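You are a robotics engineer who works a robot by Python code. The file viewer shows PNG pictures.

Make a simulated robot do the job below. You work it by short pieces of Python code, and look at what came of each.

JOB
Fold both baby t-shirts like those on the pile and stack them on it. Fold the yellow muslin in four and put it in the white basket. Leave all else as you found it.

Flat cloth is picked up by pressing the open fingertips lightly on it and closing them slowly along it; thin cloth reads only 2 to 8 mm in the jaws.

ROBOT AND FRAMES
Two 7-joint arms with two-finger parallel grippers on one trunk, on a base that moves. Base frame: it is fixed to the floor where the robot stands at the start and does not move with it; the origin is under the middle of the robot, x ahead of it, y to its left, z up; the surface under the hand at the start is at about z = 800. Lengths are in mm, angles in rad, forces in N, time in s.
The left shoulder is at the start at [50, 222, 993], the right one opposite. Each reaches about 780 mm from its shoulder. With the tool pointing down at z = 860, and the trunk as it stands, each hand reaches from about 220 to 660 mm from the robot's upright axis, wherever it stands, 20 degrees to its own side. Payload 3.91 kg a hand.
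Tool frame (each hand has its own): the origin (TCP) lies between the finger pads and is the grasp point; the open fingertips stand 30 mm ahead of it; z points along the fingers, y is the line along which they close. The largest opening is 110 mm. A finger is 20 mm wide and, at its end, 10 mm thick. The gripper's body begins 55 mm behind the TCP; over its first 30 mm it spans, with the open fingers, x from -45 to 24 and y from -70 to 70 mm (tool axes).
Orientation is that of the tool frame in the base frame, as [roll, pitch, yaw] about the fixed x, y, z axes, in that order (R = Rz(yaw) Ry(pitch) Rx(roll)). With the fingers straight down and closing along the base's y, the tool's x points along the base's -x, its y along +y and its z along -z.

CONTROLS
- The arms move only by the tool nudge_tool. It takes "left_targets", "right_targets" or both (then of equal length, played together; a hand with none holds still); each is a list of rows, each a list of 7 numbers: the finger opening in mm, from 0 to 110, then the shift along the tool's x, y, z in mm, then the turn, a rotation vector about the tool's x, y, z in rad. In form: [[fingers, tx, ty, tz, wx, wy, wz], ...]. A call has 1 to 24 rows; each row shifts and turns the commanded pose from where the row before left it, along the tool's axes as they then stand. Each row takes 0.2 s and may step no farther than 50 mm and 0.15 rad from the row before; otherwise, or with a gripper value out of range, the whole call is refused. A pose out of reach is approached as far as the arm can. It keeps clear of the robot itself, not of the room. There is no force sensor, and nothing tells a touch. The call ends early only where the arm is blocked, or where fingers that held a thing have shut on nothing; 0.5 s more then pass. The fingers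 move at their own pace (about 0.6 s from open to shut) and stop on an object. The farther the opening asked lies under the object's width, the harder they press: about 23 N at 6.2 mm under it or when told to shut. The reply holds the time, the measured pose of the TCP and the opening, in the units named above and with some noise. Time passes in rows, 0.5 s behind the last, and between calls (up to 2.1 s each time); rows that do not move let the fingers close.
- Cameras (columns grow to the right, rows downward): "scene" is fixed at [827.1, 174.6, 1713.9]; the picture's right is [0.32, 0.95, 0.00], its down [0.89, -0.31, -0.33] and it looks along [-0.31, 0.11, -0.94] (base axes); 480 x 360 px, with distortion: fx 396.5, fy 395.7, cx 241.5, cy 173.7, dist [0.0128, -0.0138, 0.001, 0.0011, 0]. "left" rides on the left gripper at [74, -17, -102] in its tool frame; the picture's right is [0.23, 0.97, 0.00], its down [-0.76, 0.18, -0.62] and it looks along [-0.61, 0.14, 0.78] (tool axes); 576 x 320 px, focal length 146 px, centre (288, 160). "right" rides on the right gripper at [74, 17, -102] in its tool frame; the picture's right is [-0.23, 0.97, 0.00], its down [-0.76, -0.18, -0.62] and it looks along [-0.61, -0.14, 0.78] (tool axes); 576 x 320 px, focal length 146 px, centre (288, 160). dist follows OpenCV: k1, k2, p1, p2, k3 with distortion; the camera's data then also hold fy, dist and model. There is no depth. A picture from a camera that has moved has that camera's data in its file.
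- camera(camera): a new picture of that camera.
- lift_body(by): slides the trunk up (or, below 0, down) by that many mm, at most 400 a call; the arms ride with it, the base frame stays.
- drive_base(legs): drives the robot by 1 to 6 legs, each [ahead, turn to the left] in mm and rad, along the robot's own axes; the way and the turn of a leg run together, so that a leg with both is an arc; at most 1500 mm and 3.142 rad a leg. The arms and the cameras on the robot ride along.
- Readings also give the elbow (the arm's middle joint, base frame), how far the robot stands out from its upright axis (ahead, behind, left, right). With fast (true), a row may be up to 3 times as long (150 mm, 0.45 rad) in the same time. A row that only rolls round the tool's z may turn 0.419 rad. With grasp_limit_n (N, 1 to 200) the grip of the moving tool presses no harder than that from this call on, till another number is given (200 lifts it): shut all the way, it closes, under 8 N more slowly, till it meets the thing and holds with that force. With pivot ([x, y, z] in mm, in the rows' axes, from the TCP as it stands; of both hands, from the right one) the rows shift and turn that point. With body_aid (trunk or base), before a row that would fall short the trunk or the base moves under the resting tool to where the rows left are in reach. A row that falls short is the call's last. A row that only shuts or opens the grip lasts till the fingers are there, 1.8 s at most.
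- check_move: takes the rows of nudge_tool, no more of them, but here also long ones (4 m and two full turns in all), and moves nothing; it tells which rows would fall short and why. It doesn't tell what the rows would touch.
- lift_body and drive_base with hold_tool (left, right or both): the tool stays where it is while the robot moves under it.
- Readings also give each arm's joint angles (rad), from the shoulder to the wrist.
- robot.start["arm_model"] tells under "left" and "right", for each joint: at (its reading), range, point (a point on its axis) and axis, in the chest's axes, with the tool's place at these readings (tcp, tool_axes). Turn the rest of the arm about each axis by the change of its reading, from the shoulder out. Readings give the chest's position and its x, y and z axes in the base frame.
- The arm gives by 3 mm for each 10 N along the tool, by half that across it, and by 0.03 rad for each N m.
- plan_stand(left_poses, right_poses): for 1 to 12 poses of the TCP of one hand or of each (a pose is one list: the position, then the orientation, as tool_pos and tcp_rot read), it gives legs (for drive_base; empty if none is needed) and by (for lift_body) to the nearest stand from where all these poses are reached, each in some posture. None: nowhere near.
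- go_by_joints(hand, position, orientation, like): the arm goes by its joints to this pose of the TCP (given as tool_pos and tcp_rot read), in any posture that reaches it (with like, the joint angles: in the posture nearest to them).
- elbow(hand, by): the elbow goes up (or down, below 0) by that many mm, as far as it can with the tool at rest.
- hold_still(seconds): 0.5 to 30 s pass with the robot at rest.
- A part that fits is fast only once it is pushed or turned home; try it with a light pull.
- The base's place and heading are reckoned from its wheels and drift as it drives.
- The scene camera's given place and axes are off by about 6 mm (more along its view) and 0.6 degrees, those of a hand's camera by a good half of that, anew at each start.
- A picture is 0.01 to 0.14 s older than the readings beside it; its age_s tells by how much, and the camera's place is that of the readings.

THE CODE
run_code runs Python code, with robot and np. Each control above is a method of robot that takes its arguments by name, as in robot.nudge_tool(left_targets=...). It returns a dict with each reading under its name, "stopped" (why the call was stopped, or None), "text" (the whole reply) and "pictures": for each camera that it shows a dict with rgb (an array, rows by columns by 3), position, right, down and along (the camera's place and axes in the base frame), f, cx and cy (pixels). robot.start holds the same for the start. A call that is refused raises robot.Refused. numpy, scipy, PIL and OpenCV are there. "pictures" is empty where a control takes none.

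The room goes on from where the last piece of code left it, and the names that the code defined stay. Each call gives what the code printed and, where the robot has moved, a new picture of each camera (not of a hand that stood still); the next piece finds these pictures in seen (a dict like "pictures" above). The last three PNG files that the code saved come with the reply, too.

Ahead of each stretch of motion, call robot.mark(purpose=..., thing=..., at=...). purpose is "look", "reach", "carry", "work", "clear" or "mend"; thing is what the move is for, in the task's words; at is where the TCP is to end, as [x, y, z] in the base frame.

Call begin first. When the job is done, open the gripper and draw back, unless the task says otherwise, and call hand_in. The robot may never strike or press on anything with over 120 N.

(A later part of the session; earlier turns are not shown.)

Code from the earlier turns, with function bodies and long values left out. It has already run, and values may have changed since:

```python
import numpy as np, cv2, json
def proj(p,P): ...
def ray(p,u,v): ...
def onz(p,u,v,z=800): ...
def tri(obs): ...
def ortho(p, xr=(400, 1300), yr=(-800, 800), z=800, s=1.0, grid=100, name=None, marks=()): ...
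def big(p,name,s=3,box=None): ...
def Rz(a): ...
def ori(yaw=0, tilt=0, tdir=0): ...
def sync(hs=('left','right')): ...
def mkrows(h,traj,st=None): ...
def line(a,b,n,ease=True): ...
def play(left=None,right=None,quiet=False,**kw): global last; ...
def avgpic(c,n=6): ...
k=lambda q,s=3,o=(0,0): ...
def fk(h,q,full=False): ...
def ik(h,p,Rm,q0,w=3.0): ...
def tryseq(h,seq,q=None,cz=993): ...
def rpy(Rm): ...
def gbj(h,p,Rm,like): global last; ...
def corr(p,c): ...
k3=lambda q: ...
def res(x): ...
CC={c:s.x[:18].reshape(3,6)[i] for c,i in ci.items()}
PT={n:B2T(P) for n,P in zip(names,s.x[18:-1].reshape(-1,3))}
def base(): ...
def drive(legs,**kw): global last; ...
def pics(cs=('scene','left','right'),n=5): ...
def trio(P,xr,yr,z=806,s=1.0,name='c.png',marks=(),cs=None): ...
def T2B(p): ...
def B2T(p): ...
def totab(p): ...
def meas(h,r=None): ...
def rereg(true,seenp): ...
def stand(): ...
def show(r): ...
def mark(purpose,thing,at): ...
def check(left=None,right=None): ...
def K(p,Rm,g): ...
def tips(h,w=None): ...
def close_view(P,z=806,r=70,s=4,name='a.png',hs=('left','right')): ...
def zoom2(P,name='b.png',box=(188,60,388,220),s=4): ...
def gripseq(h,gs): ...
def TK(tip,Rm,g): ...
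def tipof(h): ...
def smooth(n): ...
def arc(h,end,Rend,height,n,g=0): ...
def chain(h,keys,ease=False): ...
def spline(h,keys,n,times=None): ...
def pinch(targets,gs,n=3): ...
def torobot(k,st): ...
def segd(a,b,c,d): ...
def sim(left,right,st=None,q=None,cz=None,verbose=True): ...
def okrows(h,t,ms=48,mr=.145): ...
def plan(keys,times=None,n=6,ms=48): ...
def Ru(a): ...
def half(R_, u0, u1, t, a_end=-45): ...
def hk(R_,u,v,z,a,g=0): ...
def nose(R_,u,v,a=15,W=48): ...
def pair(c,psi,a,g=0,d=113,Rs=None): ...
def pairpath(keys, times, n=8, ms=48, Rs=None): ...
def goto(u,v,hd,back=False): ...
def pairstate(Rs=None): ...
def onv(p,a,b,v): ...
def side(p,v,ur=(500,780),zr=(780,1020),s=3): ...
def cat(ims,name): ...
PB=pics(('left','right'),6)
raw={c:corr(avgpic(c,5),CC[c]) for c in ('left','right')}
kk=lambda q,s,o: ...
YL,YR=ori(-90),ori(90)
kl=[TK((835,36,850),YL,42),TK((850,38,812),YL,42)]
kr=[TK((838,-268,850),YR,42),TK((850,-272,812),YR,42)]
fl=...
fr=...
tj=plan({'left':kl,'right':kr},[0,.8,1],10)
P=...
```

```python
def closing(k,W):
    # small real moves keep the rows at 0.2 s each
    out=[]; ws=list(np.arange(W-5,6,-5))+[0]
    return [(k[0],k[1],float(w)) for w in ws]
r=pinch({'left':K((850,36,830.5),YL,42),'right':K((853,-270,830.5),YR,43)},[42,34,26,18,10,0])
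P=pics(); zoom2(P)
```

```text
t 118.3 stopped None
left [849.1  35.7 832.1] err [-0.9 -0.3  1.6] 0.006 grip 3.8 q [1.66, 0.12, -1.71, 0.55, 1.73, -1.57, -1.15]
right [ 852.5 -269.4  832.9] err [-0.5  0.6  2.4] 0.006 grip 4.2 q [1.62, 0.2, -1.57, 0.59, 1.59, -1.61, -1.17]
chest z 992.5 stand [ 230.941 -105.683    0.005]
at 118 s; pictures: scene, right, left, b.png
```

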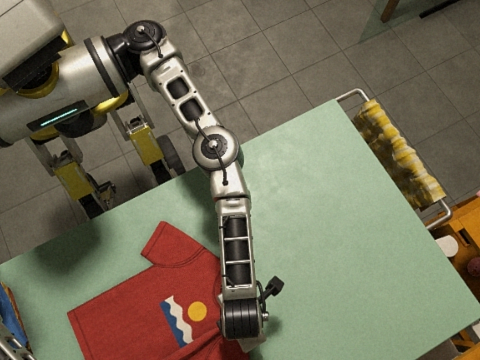

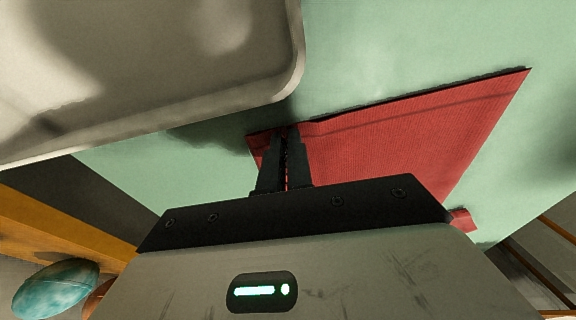

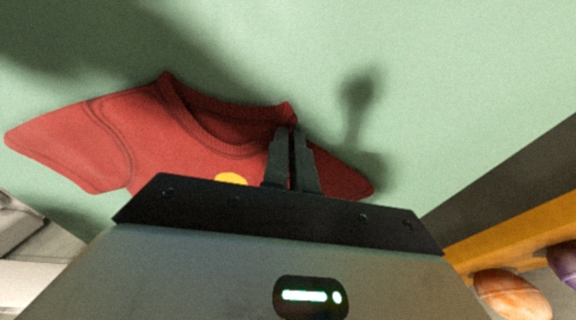

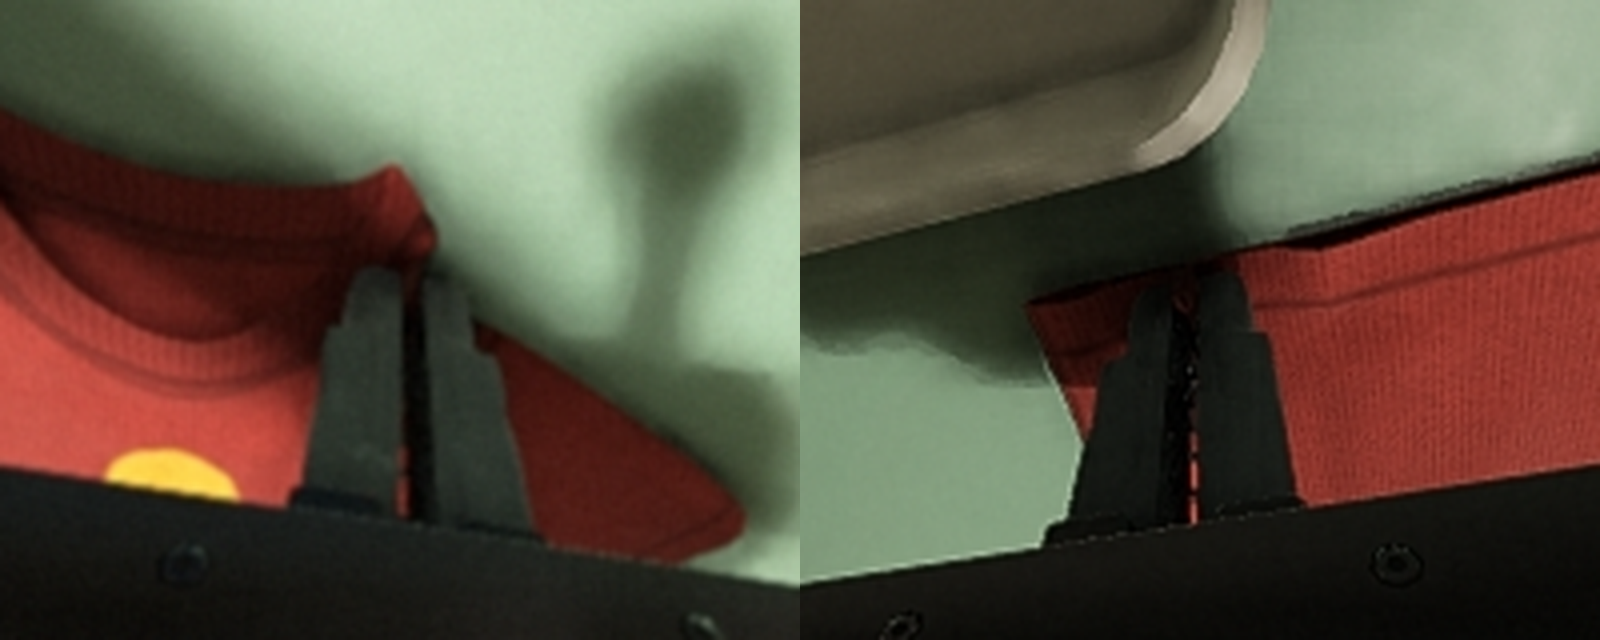

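```python
mark('work','red t-shirt: turn it over and fold the first side',(585,-90,850))
tj=plan({'left':[TK((832,44,880),ori(-90,6,0),0),TK((845,54,990),ori(-90,24,0),0),TK((895,61,1095),ori(-90,42,0),0)],
         'right':[TK((833,-262,880),ori(90,6,0),0),TK((845,-251,990),ori(90,24,0),0),TK((895,-244,1095),ori(90,42,0),0)]},[0,.28,.62,1],16)
if check(**tj):
    r=play(**tj)
    P=pics(); zoom2(P,box=(88,0,488,240),s=2); big(P['scene'],'a.png',4,(0,160,320,360))
```

```text
check: every row is in reach
t 122.0 stopped None
left [ 874.7   61.9 1116.9] err [-0.3  0.9 -0.4] 0.004 grip 3.8 q [2.13, 0.35, -1.67, 0.94, 1.54, -1.35, -0.98]
right [ 875.2 -242.8 1117.4] err [0.2 1.2 0.1] 0.006 grip 4.2 q [2.07, 0.31, -1.51, 0.93, 1.39, -1.42, -0.93]
chest z 991.4 stand [ 230.941 -105.683    0.005]
at 123 s; pictures: scene, right, left, b.png, a.png
```

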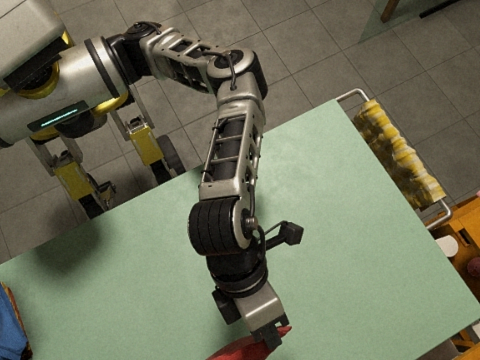

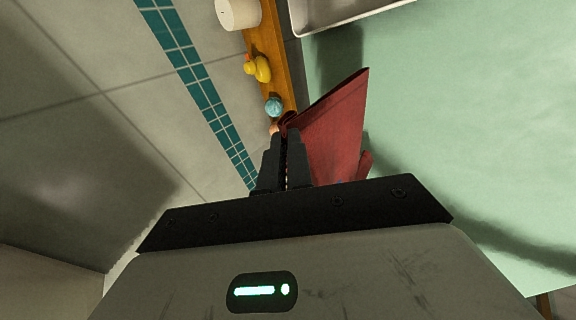

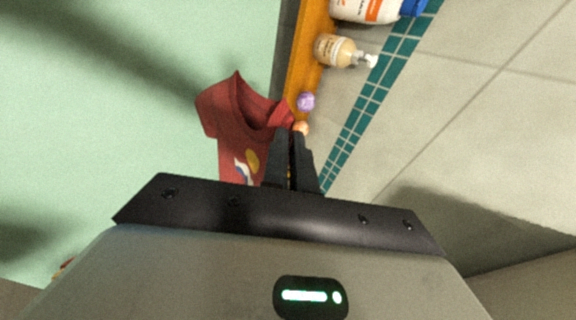

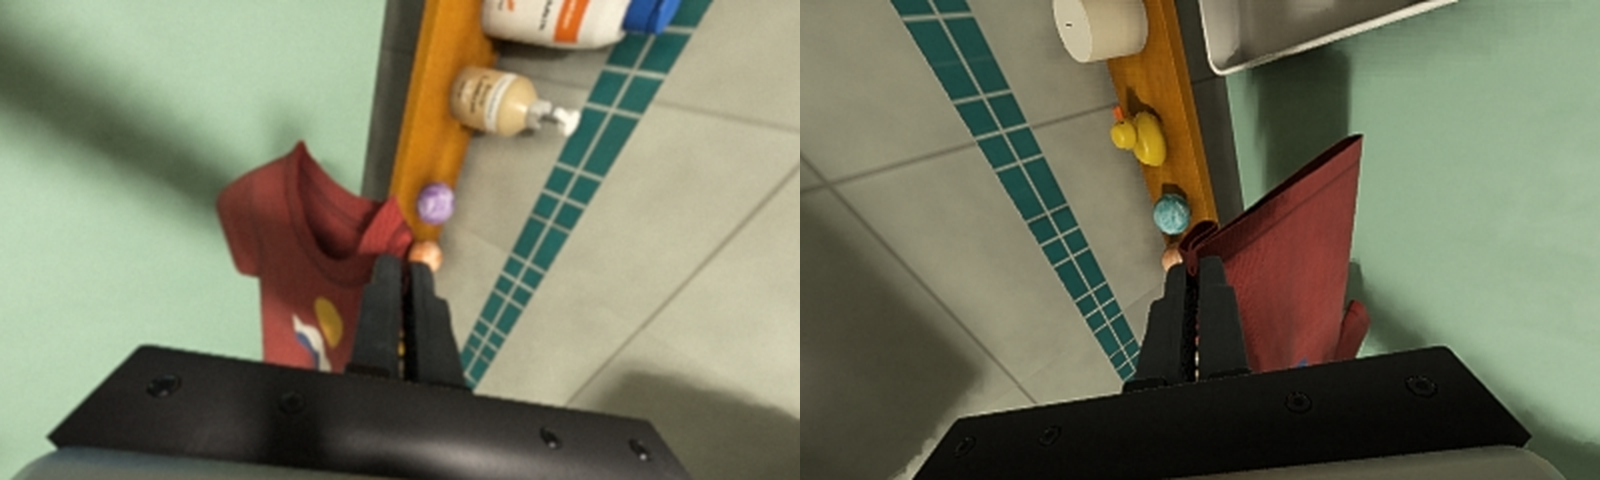

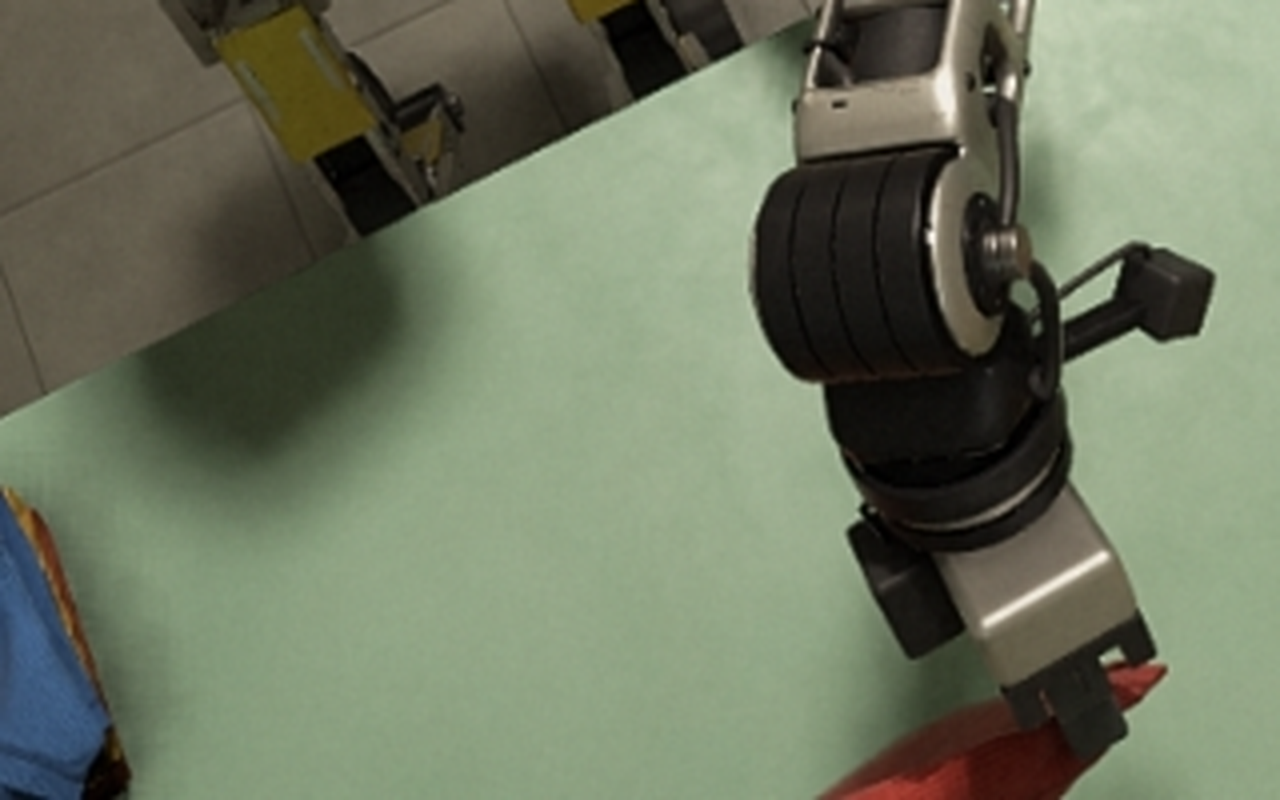

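```python
big(P['left'],'a.png',8,(180,55,320,195)); big(P['right'],'b.png',8,(260,55,400,195))
print('tip',[onv(P['left'],196,100,v).tolist() for v in (-10,0,10)])
print('low',tri([(P['left'],207,137),(P['right'],367,150)]))
print('hem',[onv(P['right'],369,68,v).tolist() for v in (-262,-255)])
```

```text
tip [[891.0, -10.0, 805.0], [885.0, 0.0, 831.0], [878.0, 10.0, 857.0]]
low (array([888.3, -71.8, 863.1]), array([1.7, 1.7]))
hem [[882.0, -262.0, 923.0], [894.0, -255.0, 889.0]]
at 123 s; pictures: a.png, b.png
```

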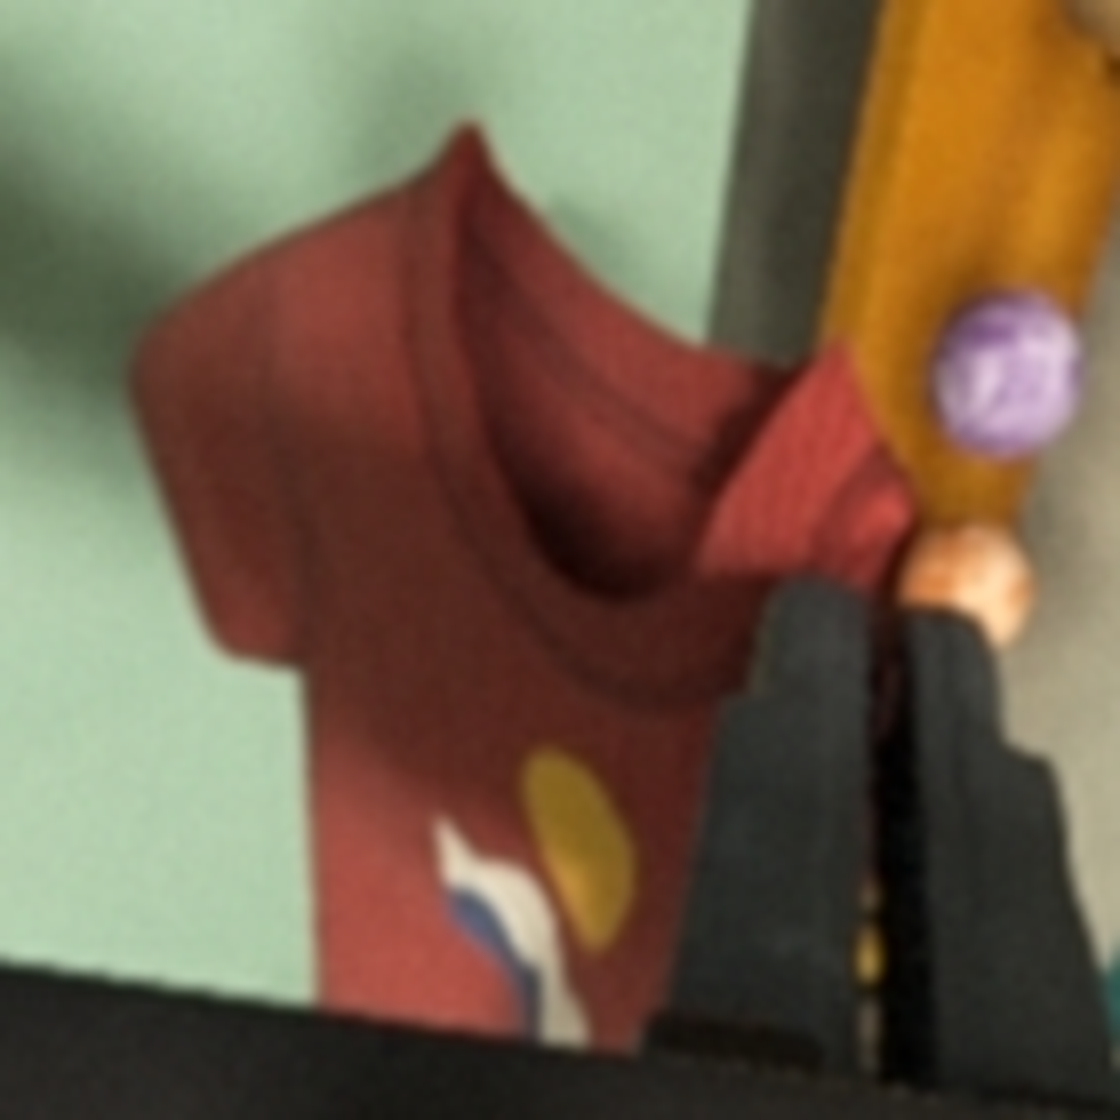

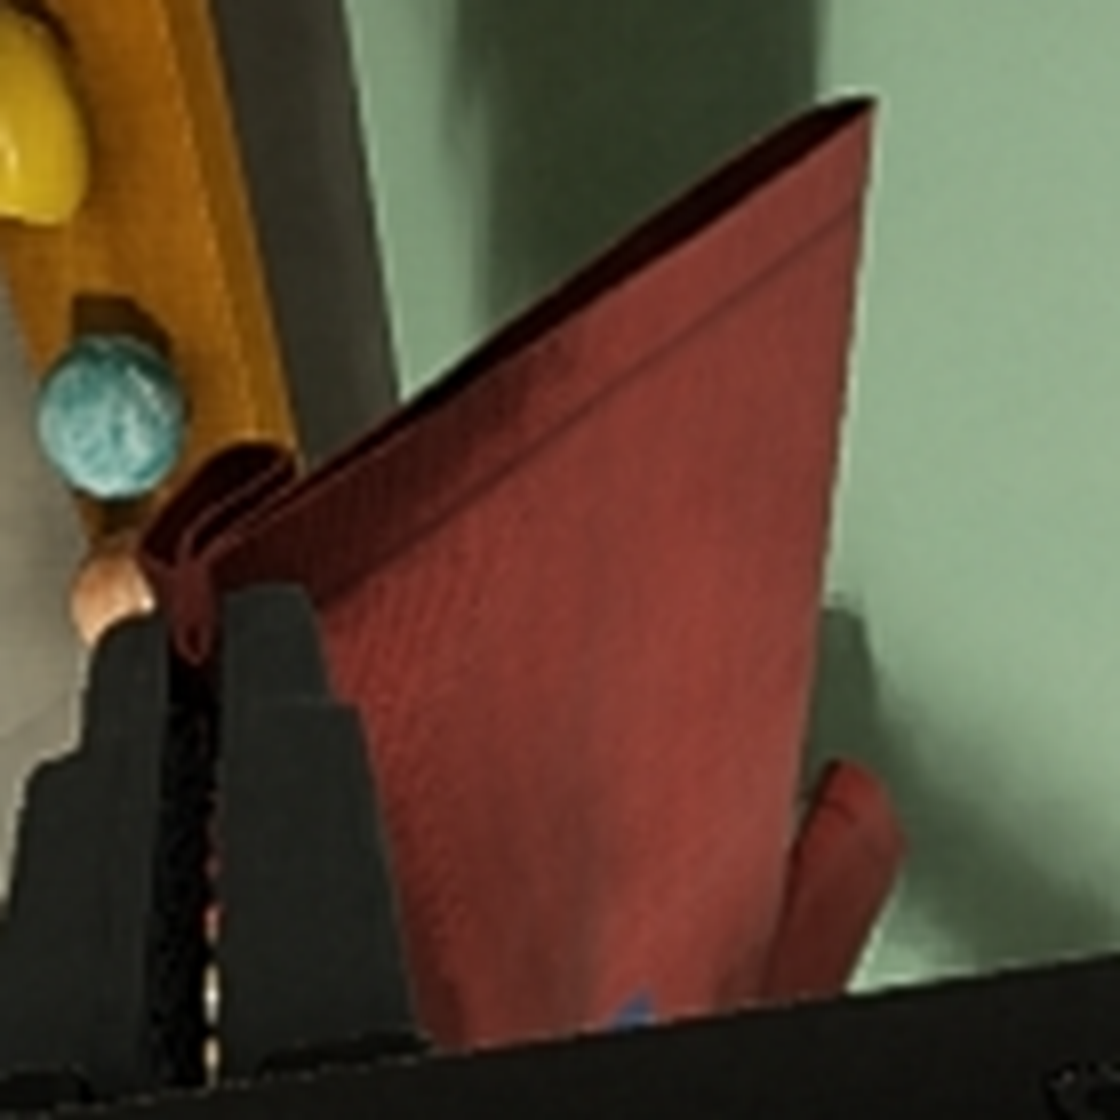

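```python
pp=[(932,1078,46),(915,1062,46),(865,1046,46),(795,998,45),(720,932,42),(650,868,36),(598,824,29)]
tt=[0,.14,.22,.34,.5,.67,.83,1]
tj=plan({'left':[TK((u,61,z),ori(-90,a,0),0) for u,z,a in pp],'right':[TK((u,-244,z),ori(90,a,0),0) for u,z,a in pp]},tt,22)
if check(**tj):
    r=play(**tj)
    P=pics(); zoom2(P)
    ortho(P['scene'],xr=(450,950),yr=(-400,200),z=808,s=2.2,grid=50,name='a.png')
    trio(P,(520,920),(-320,150),z=808,s=1.7,name='c.png',cs=('left','right'))
```

```text
check: every row is in reach
t 128.0 stopped None
left [584.8  60.9 849.2] err [ 1.3 -0.1 -1. ] 0.002 grip 3.8 q [2.03, 0.91, -1.93, 2.51, 1.23, -1.36, 0.06]
right [ 584.4 -243.7  849.6] err [ 0.9  0.3 -0.6] 0.005 grip 4.2 q [1.85, 0.82, -1.73, 2.49, 1.22, -1.51, 0.13]
chest z 991.4 stand [ 230.941 -105.683    0.005]
at 128 s; pictures: scene, right, left, b.png, a.png, c.png
```

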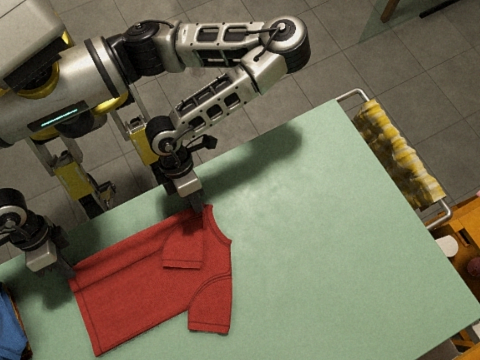

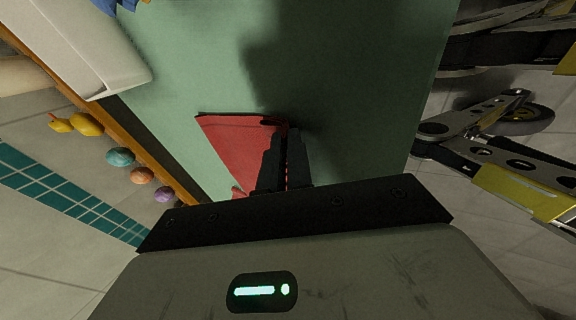

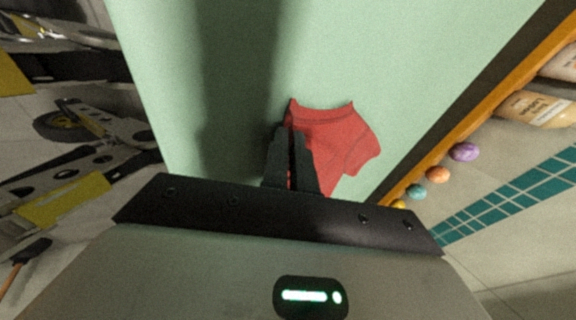

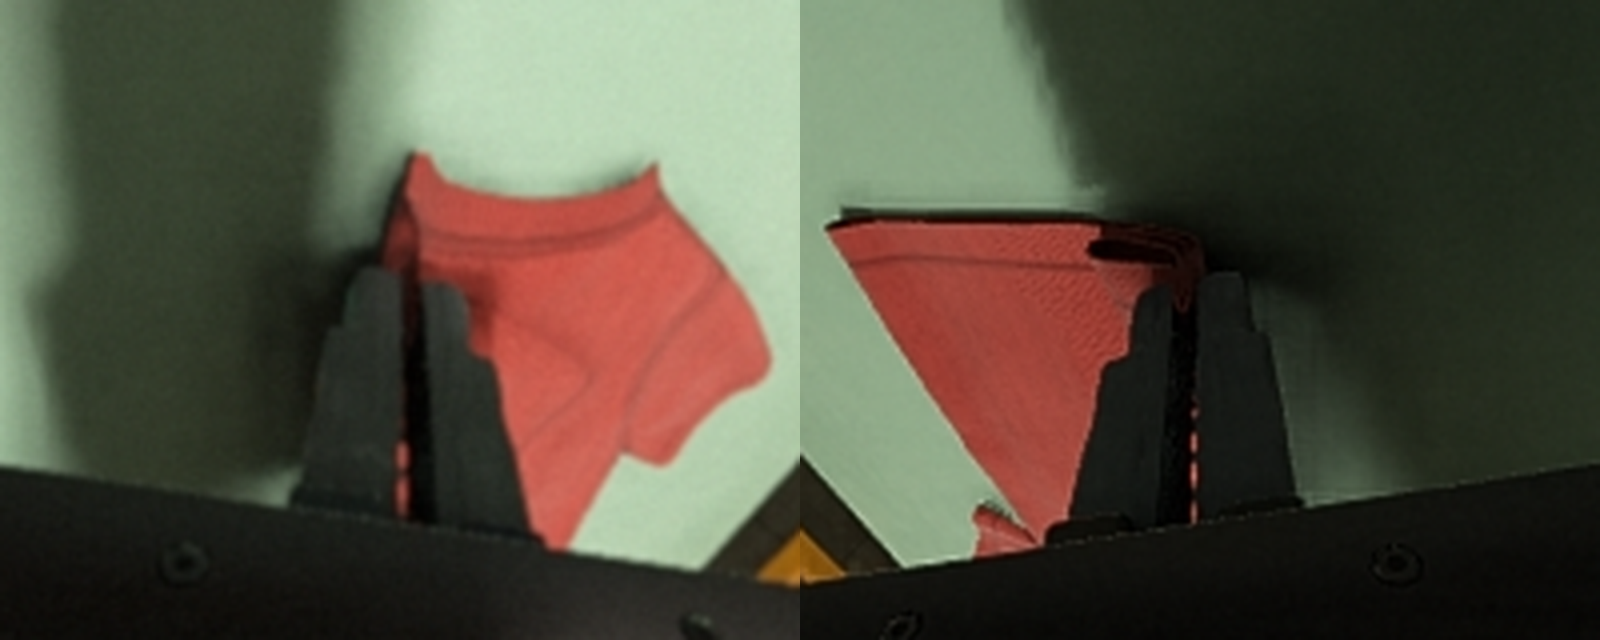

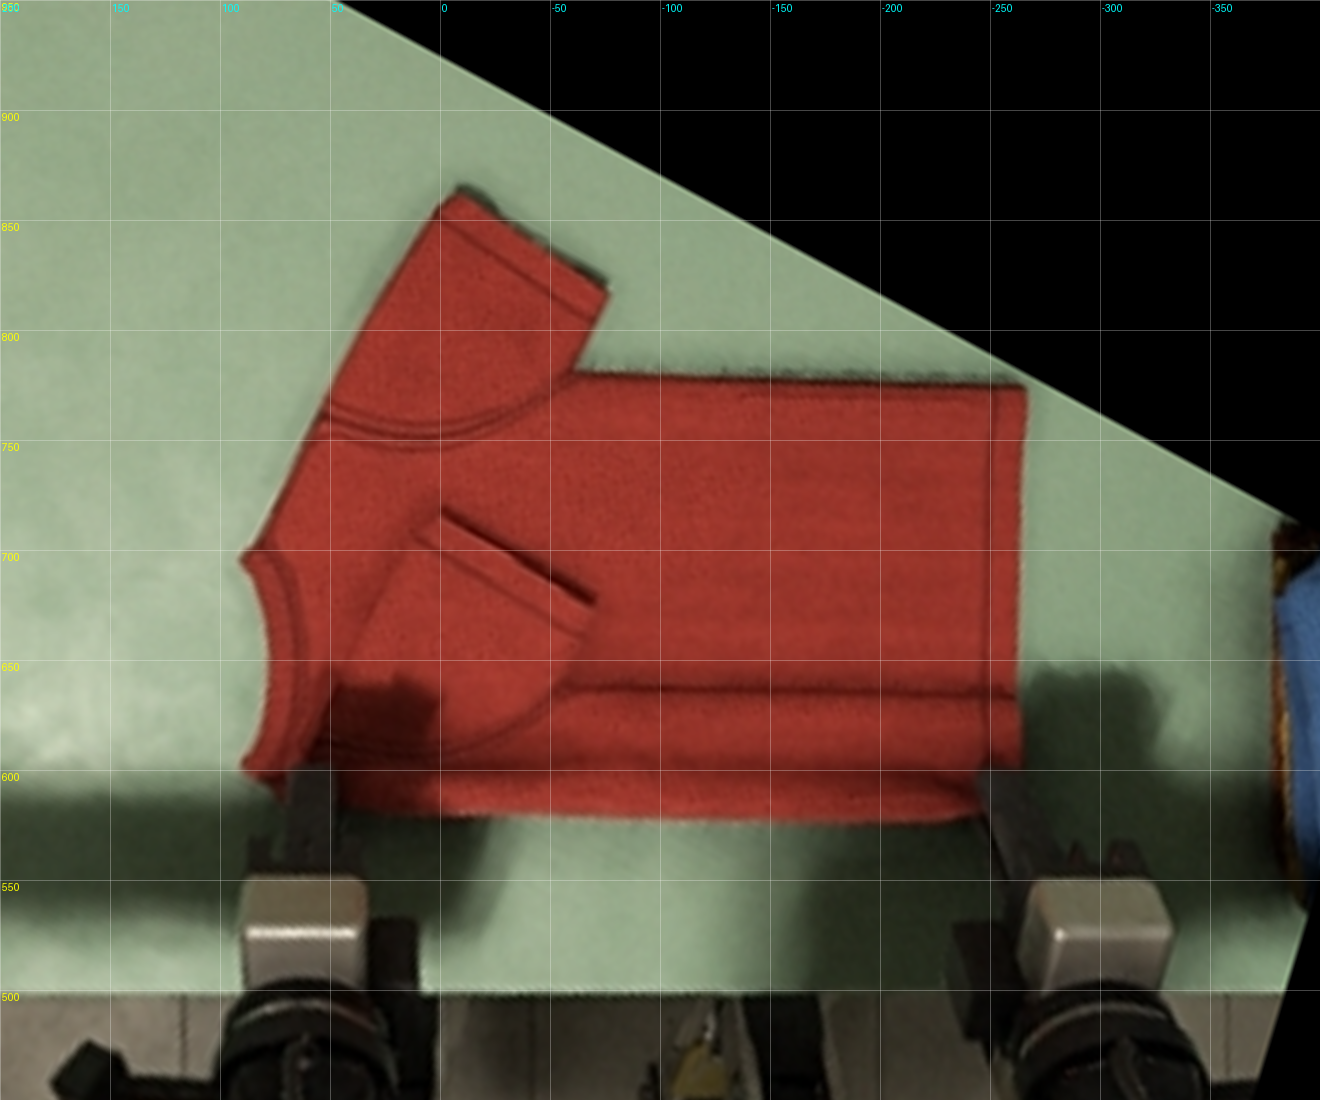

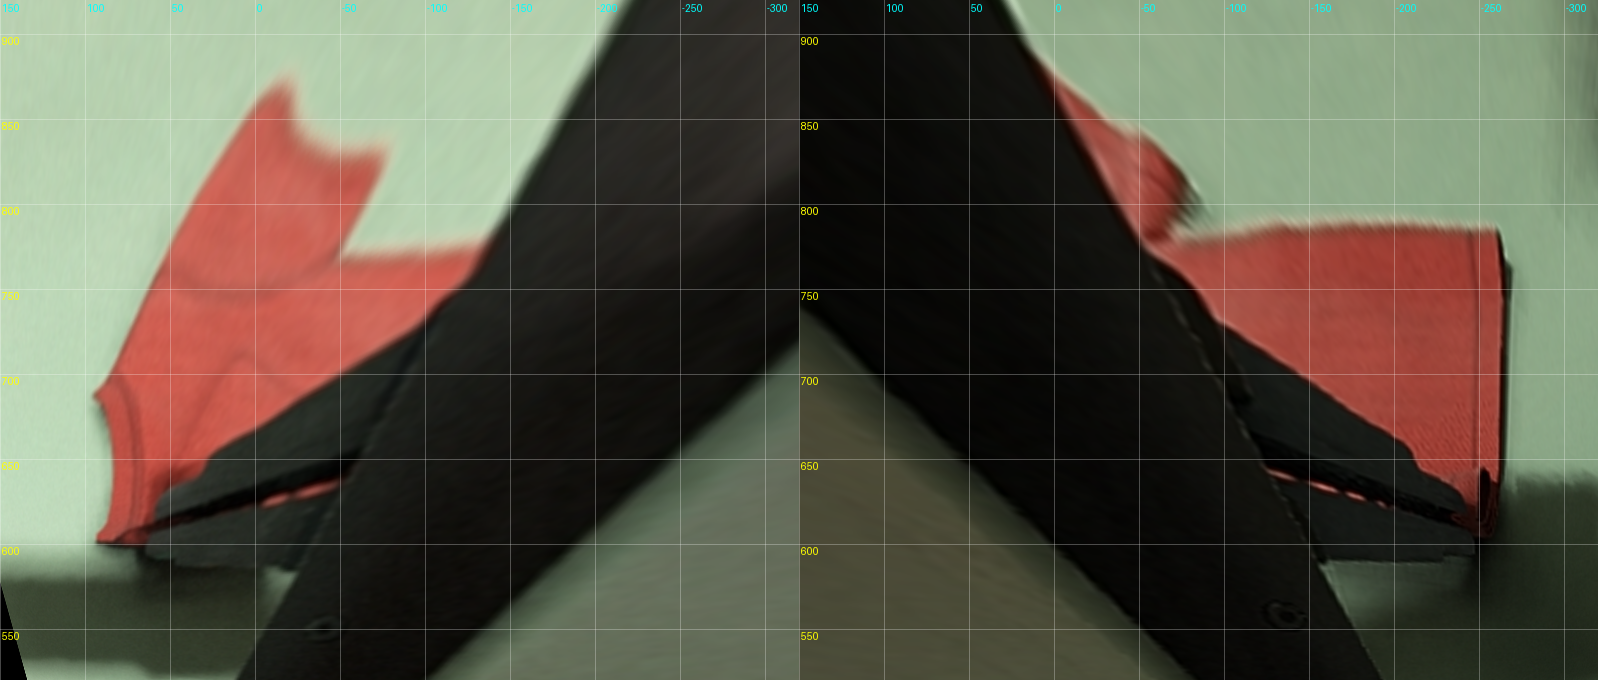

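```python
mark('clear','red t-shirt, near fold',(570,-90,880))
def both(f): return {h:f(h,v,y) for h,v,y in (('left',61,-90),('right',-244,90))}
tj=both(lambda h,v,y: chain(h,[(TK((597,v,819),ori(y,28,0),0),1),(TK((596,v,819),ori(y,27,0),20),1),(TK((595,v,819),ori(y,26,0),22),1),(TK((563,v,819),ori(y,13,0),22),4),(TK((566,v,850),ori(y,8,0),28),2)]))
if check(**tj):
    r=play(**tj,quiet=True)
    mark('reach','red t-shirt, far sleeve and hem corner',(800,-130,831))
    tj=plan({'left':[TK((690,30,872),ori(-90,3,0),32),TK((830,-6,830),YL,32),TK((839,-8,812),YL,32)],'right':[TK((660,-247,868),ori(90,3,0),32),TK((752,-251,830),YR,32),TK((757,-252,812),YR,32)]},[0,.42,.85,1],11)
    if check(**tj):
        r=play(**tj)
        P=pics(); close_view(P)
        ortho(P['scene'],xr=(450,950),yr=(-400,200),z=808,s=2.2,grid=50,name='b.png')
```

```text
check: every row is in reach
check: every row is in reach
t 133.3 stopped None
left [839.4  -8.  841.2] err [ 0.4 -0.  -0.8] 0.002 grip 30.8 q [1.71, 0.04, -1.82, 0.56, 1.86, -1.56, -1.08]
right [ 758.  -251.8  841.4] err [ 1.   0.2 -0.6] 0.003 grip 31.1 q [1.73, 0.51, -1.69, 1.35, 1.71, -1.56, -0.73]
chest z 991.2 stand [ 230.941 -105.683    0.005]
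at 133 s; pictures: scene, right, left, a.png, b.png
```

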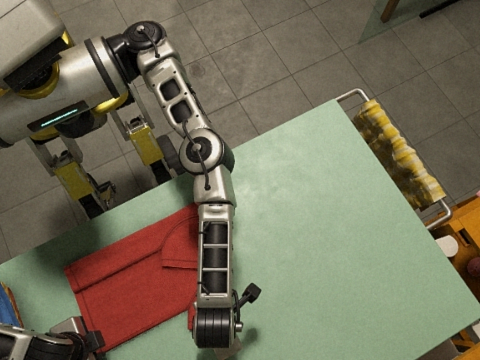

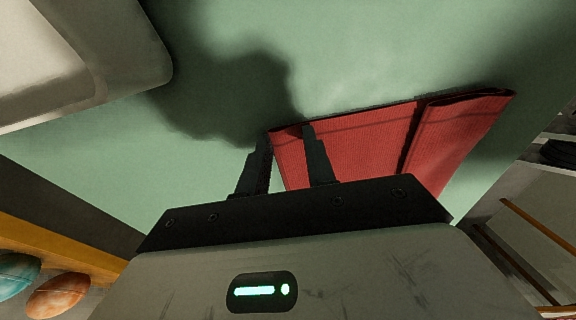

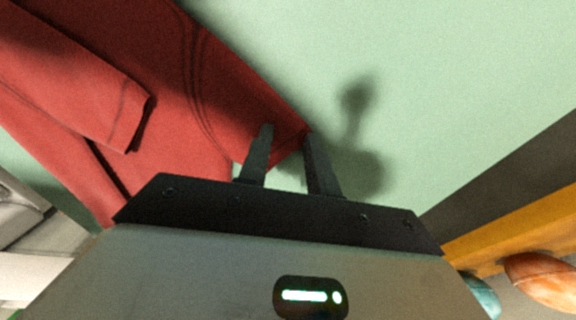

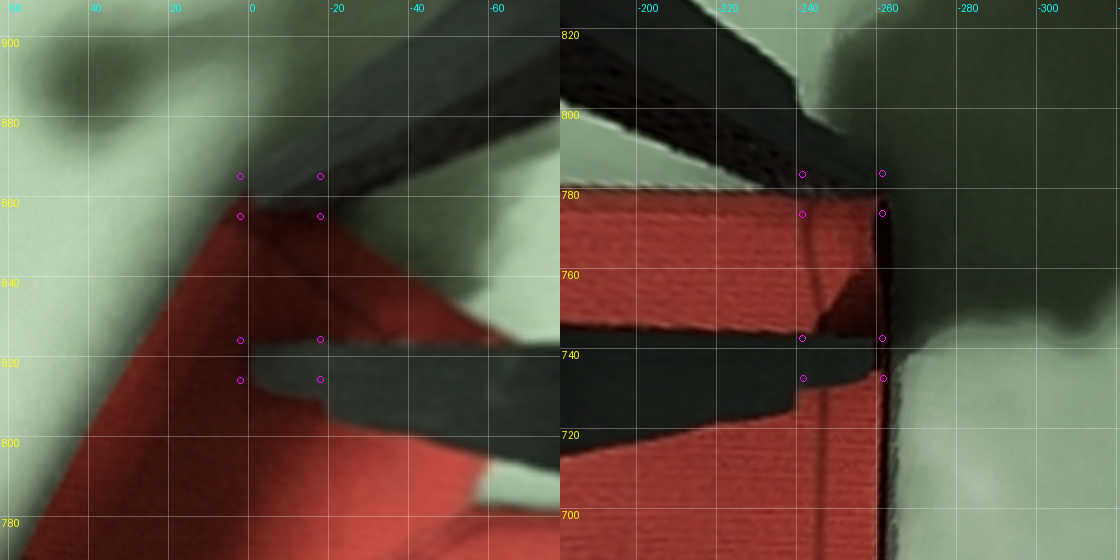

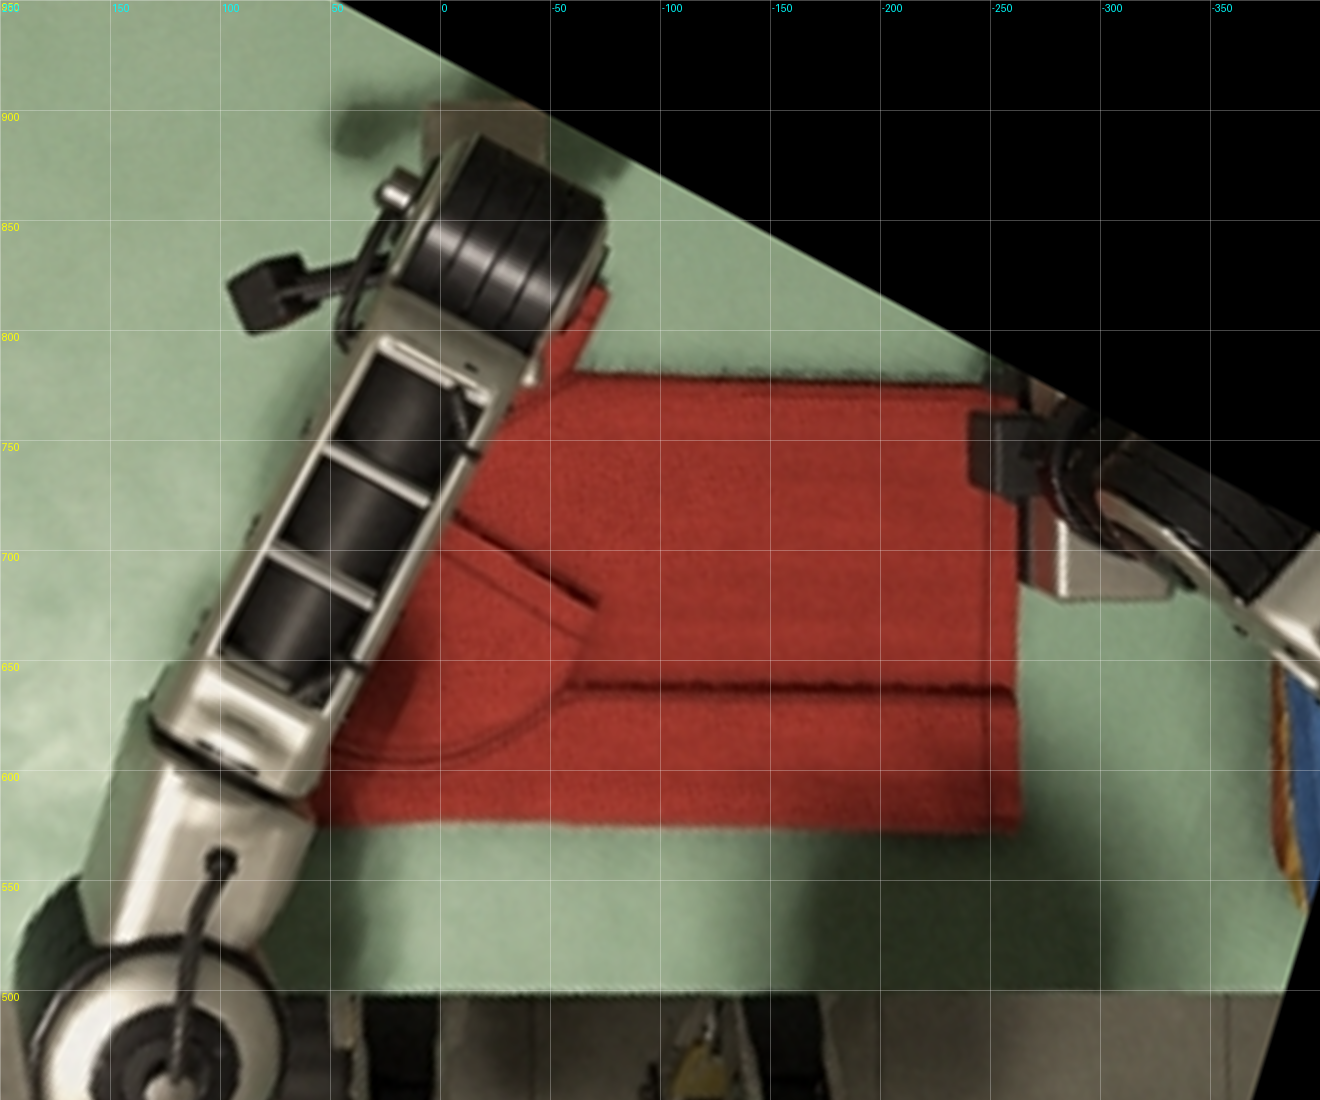

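```python
r=pinch({'left':K((840,-6,830.6),YL,31),'right':K((759,-249,830.8),YR,31)},[31,24,16,8,0])
if min(r['left_grip_width'],r['right_grip_width'])>2.5:
    mark('work','red t-shirt: fold the second side in',(630,-6,850))
    tl=arc('left',(650,-6,828),ori(-90,42,0),74,14); tr=arc('right',(715,-249,821),ori(90,44,0),18,14)
    if check(tl,tr):
        r=play(left=tl,right=tr)
P=pics(); zoom2(P)
ortho(P['scene'],xr=(450,950),yr=(-400,200),z=810,s=2.2,grid=50,name='a.png')
```

```text
t 135.8 stopped None
left [840.   -5.7 832.2] err [0.  0.3 1.6] 0.005 grip 3.5 q [1.7, 0.05, -1.82, 0.56, 1.85, -1.55, -1.08]
right [ 759.4 -247.9  832.7] err [0.4 1.1 1.9] 0.007 grip 2.4 q [1.71, 0.5, -1.69, 1.35, 1.7, -1.55, -0.73]
chest z 991.3 stand [ 230.941 -105.683    0.005]
at 136 s; pictures: scene, right, left, b.png, a.png
```

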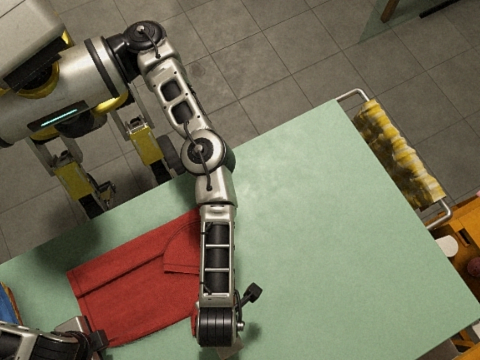

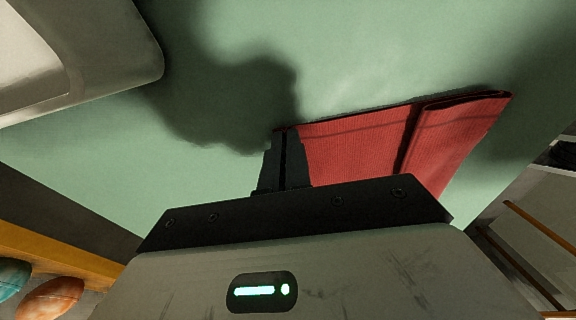

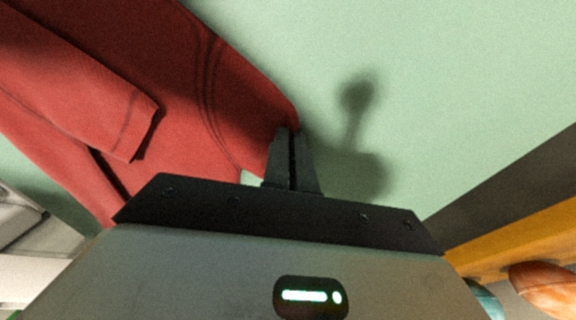

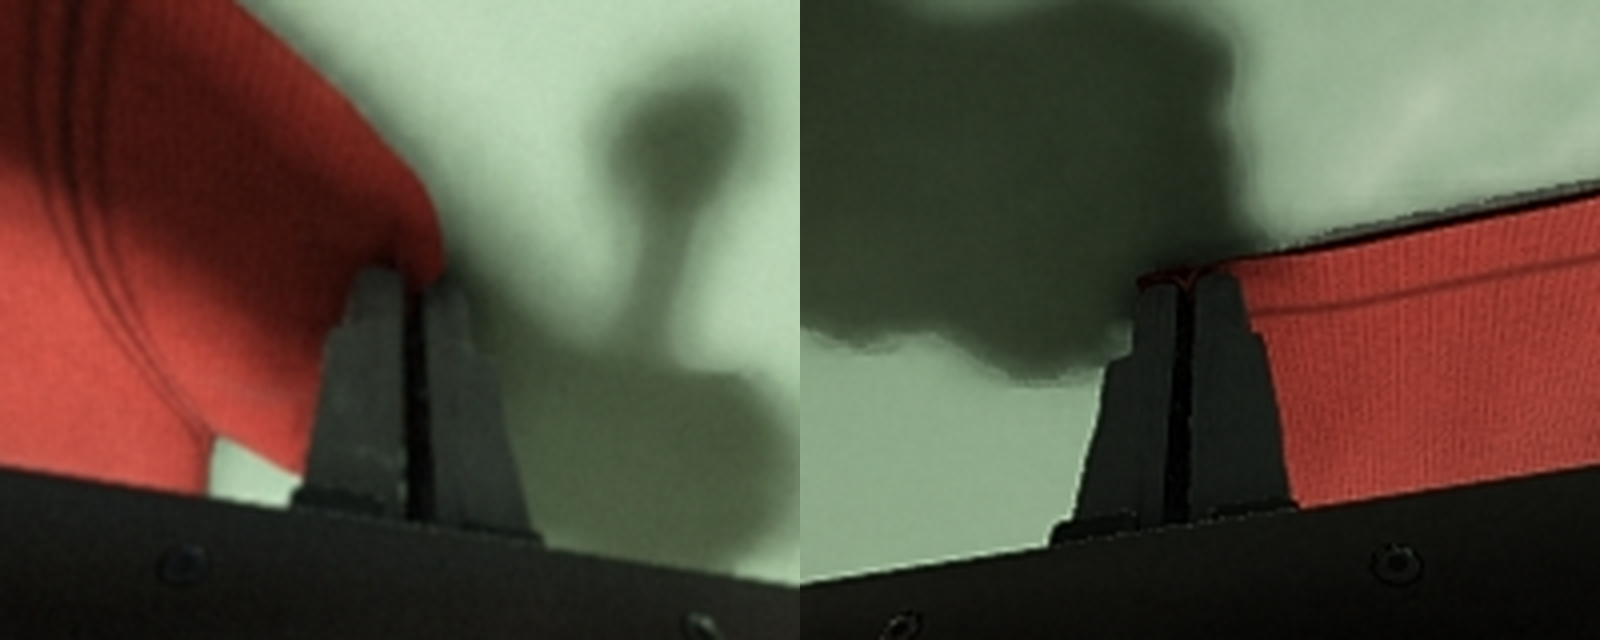

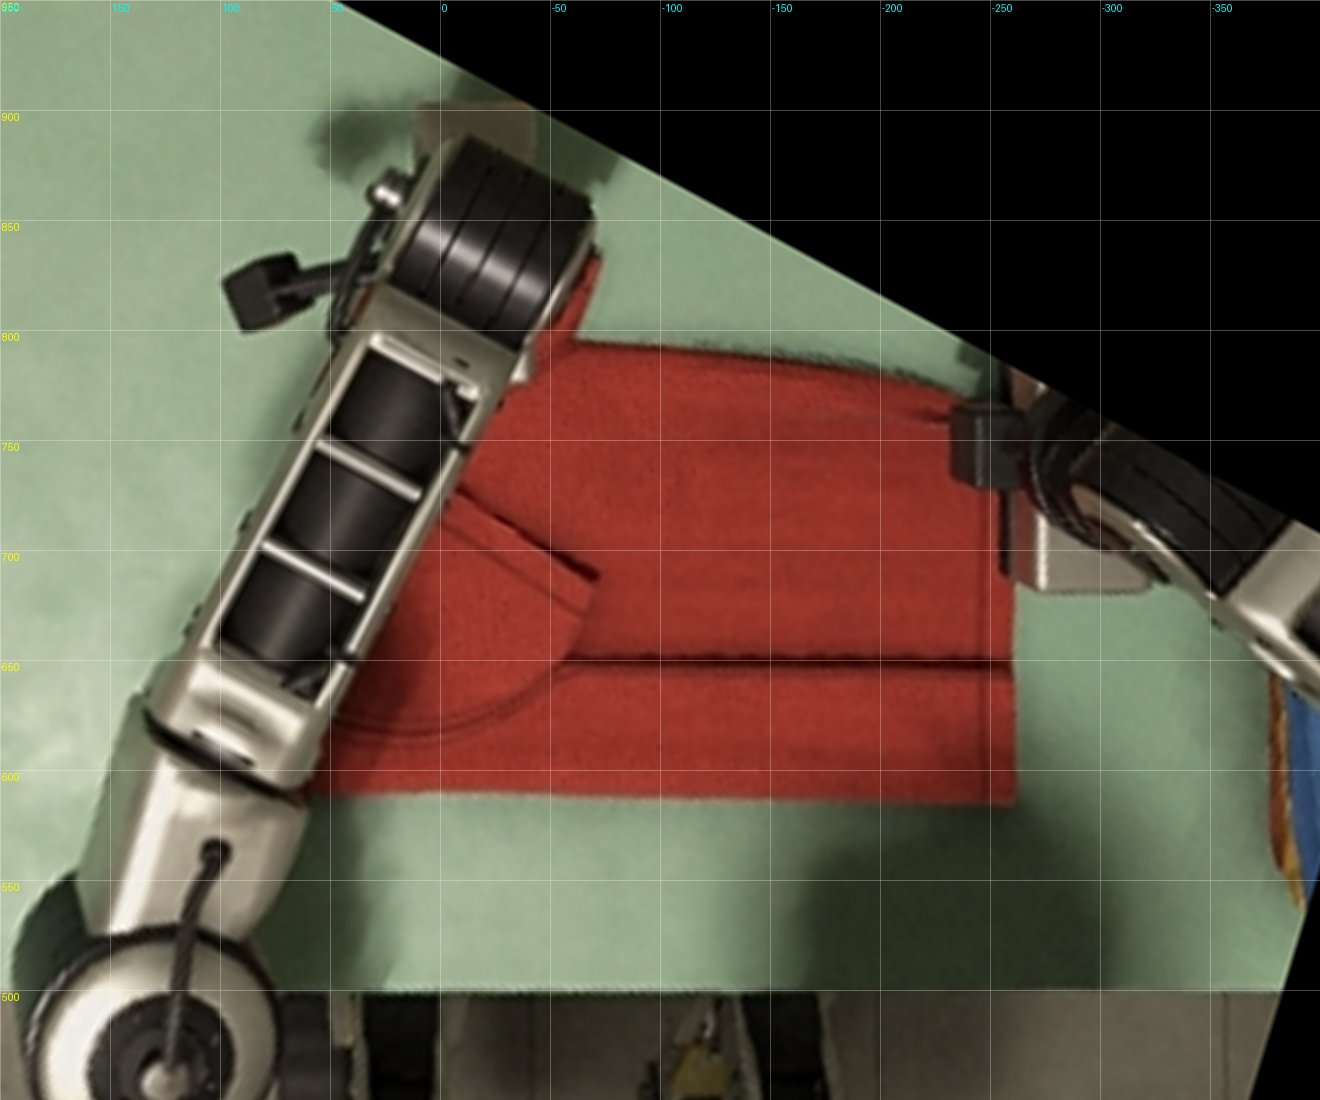

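```python
mark('work','red t-shirt: fold the second side in',(630,-6,850))
tl=arc('left',(650,-6,828),ori(-90,42,0),74,14); tr=arc('right',(706,-249,821),ori(90,44,0),18,14)
if check(tl,tr):
    r=play(left=tl,right=tr)
P=pics(); zoom2(P)
ortho(P['scene'],xr=(450,950),yr=(-400,200),z=810,s=2.2,grid=50,name='a.png')
```

```text
check: every row is in reach
t 139.1 stopped None
left [630.2  -6.1 849.9] err [ 0.2 -0.1 -0.4] 0.004 grip 3.5 q [2.04, 0.55, -2.02, 2.38, 0.98, -1.35, 0.37]
right [ 685.4 -248.3  842.8] err [0.2 0.7 0.2] 0.003 grip 2.4 q [1.76, 0.81, -1.82, 2.28, 0.82, -1.37, 0.04]
chest z 991.2 stand [ 230.941 -105.683    0.005]
at 140 s; pictures: scene, right, left, b.png, a.png
```

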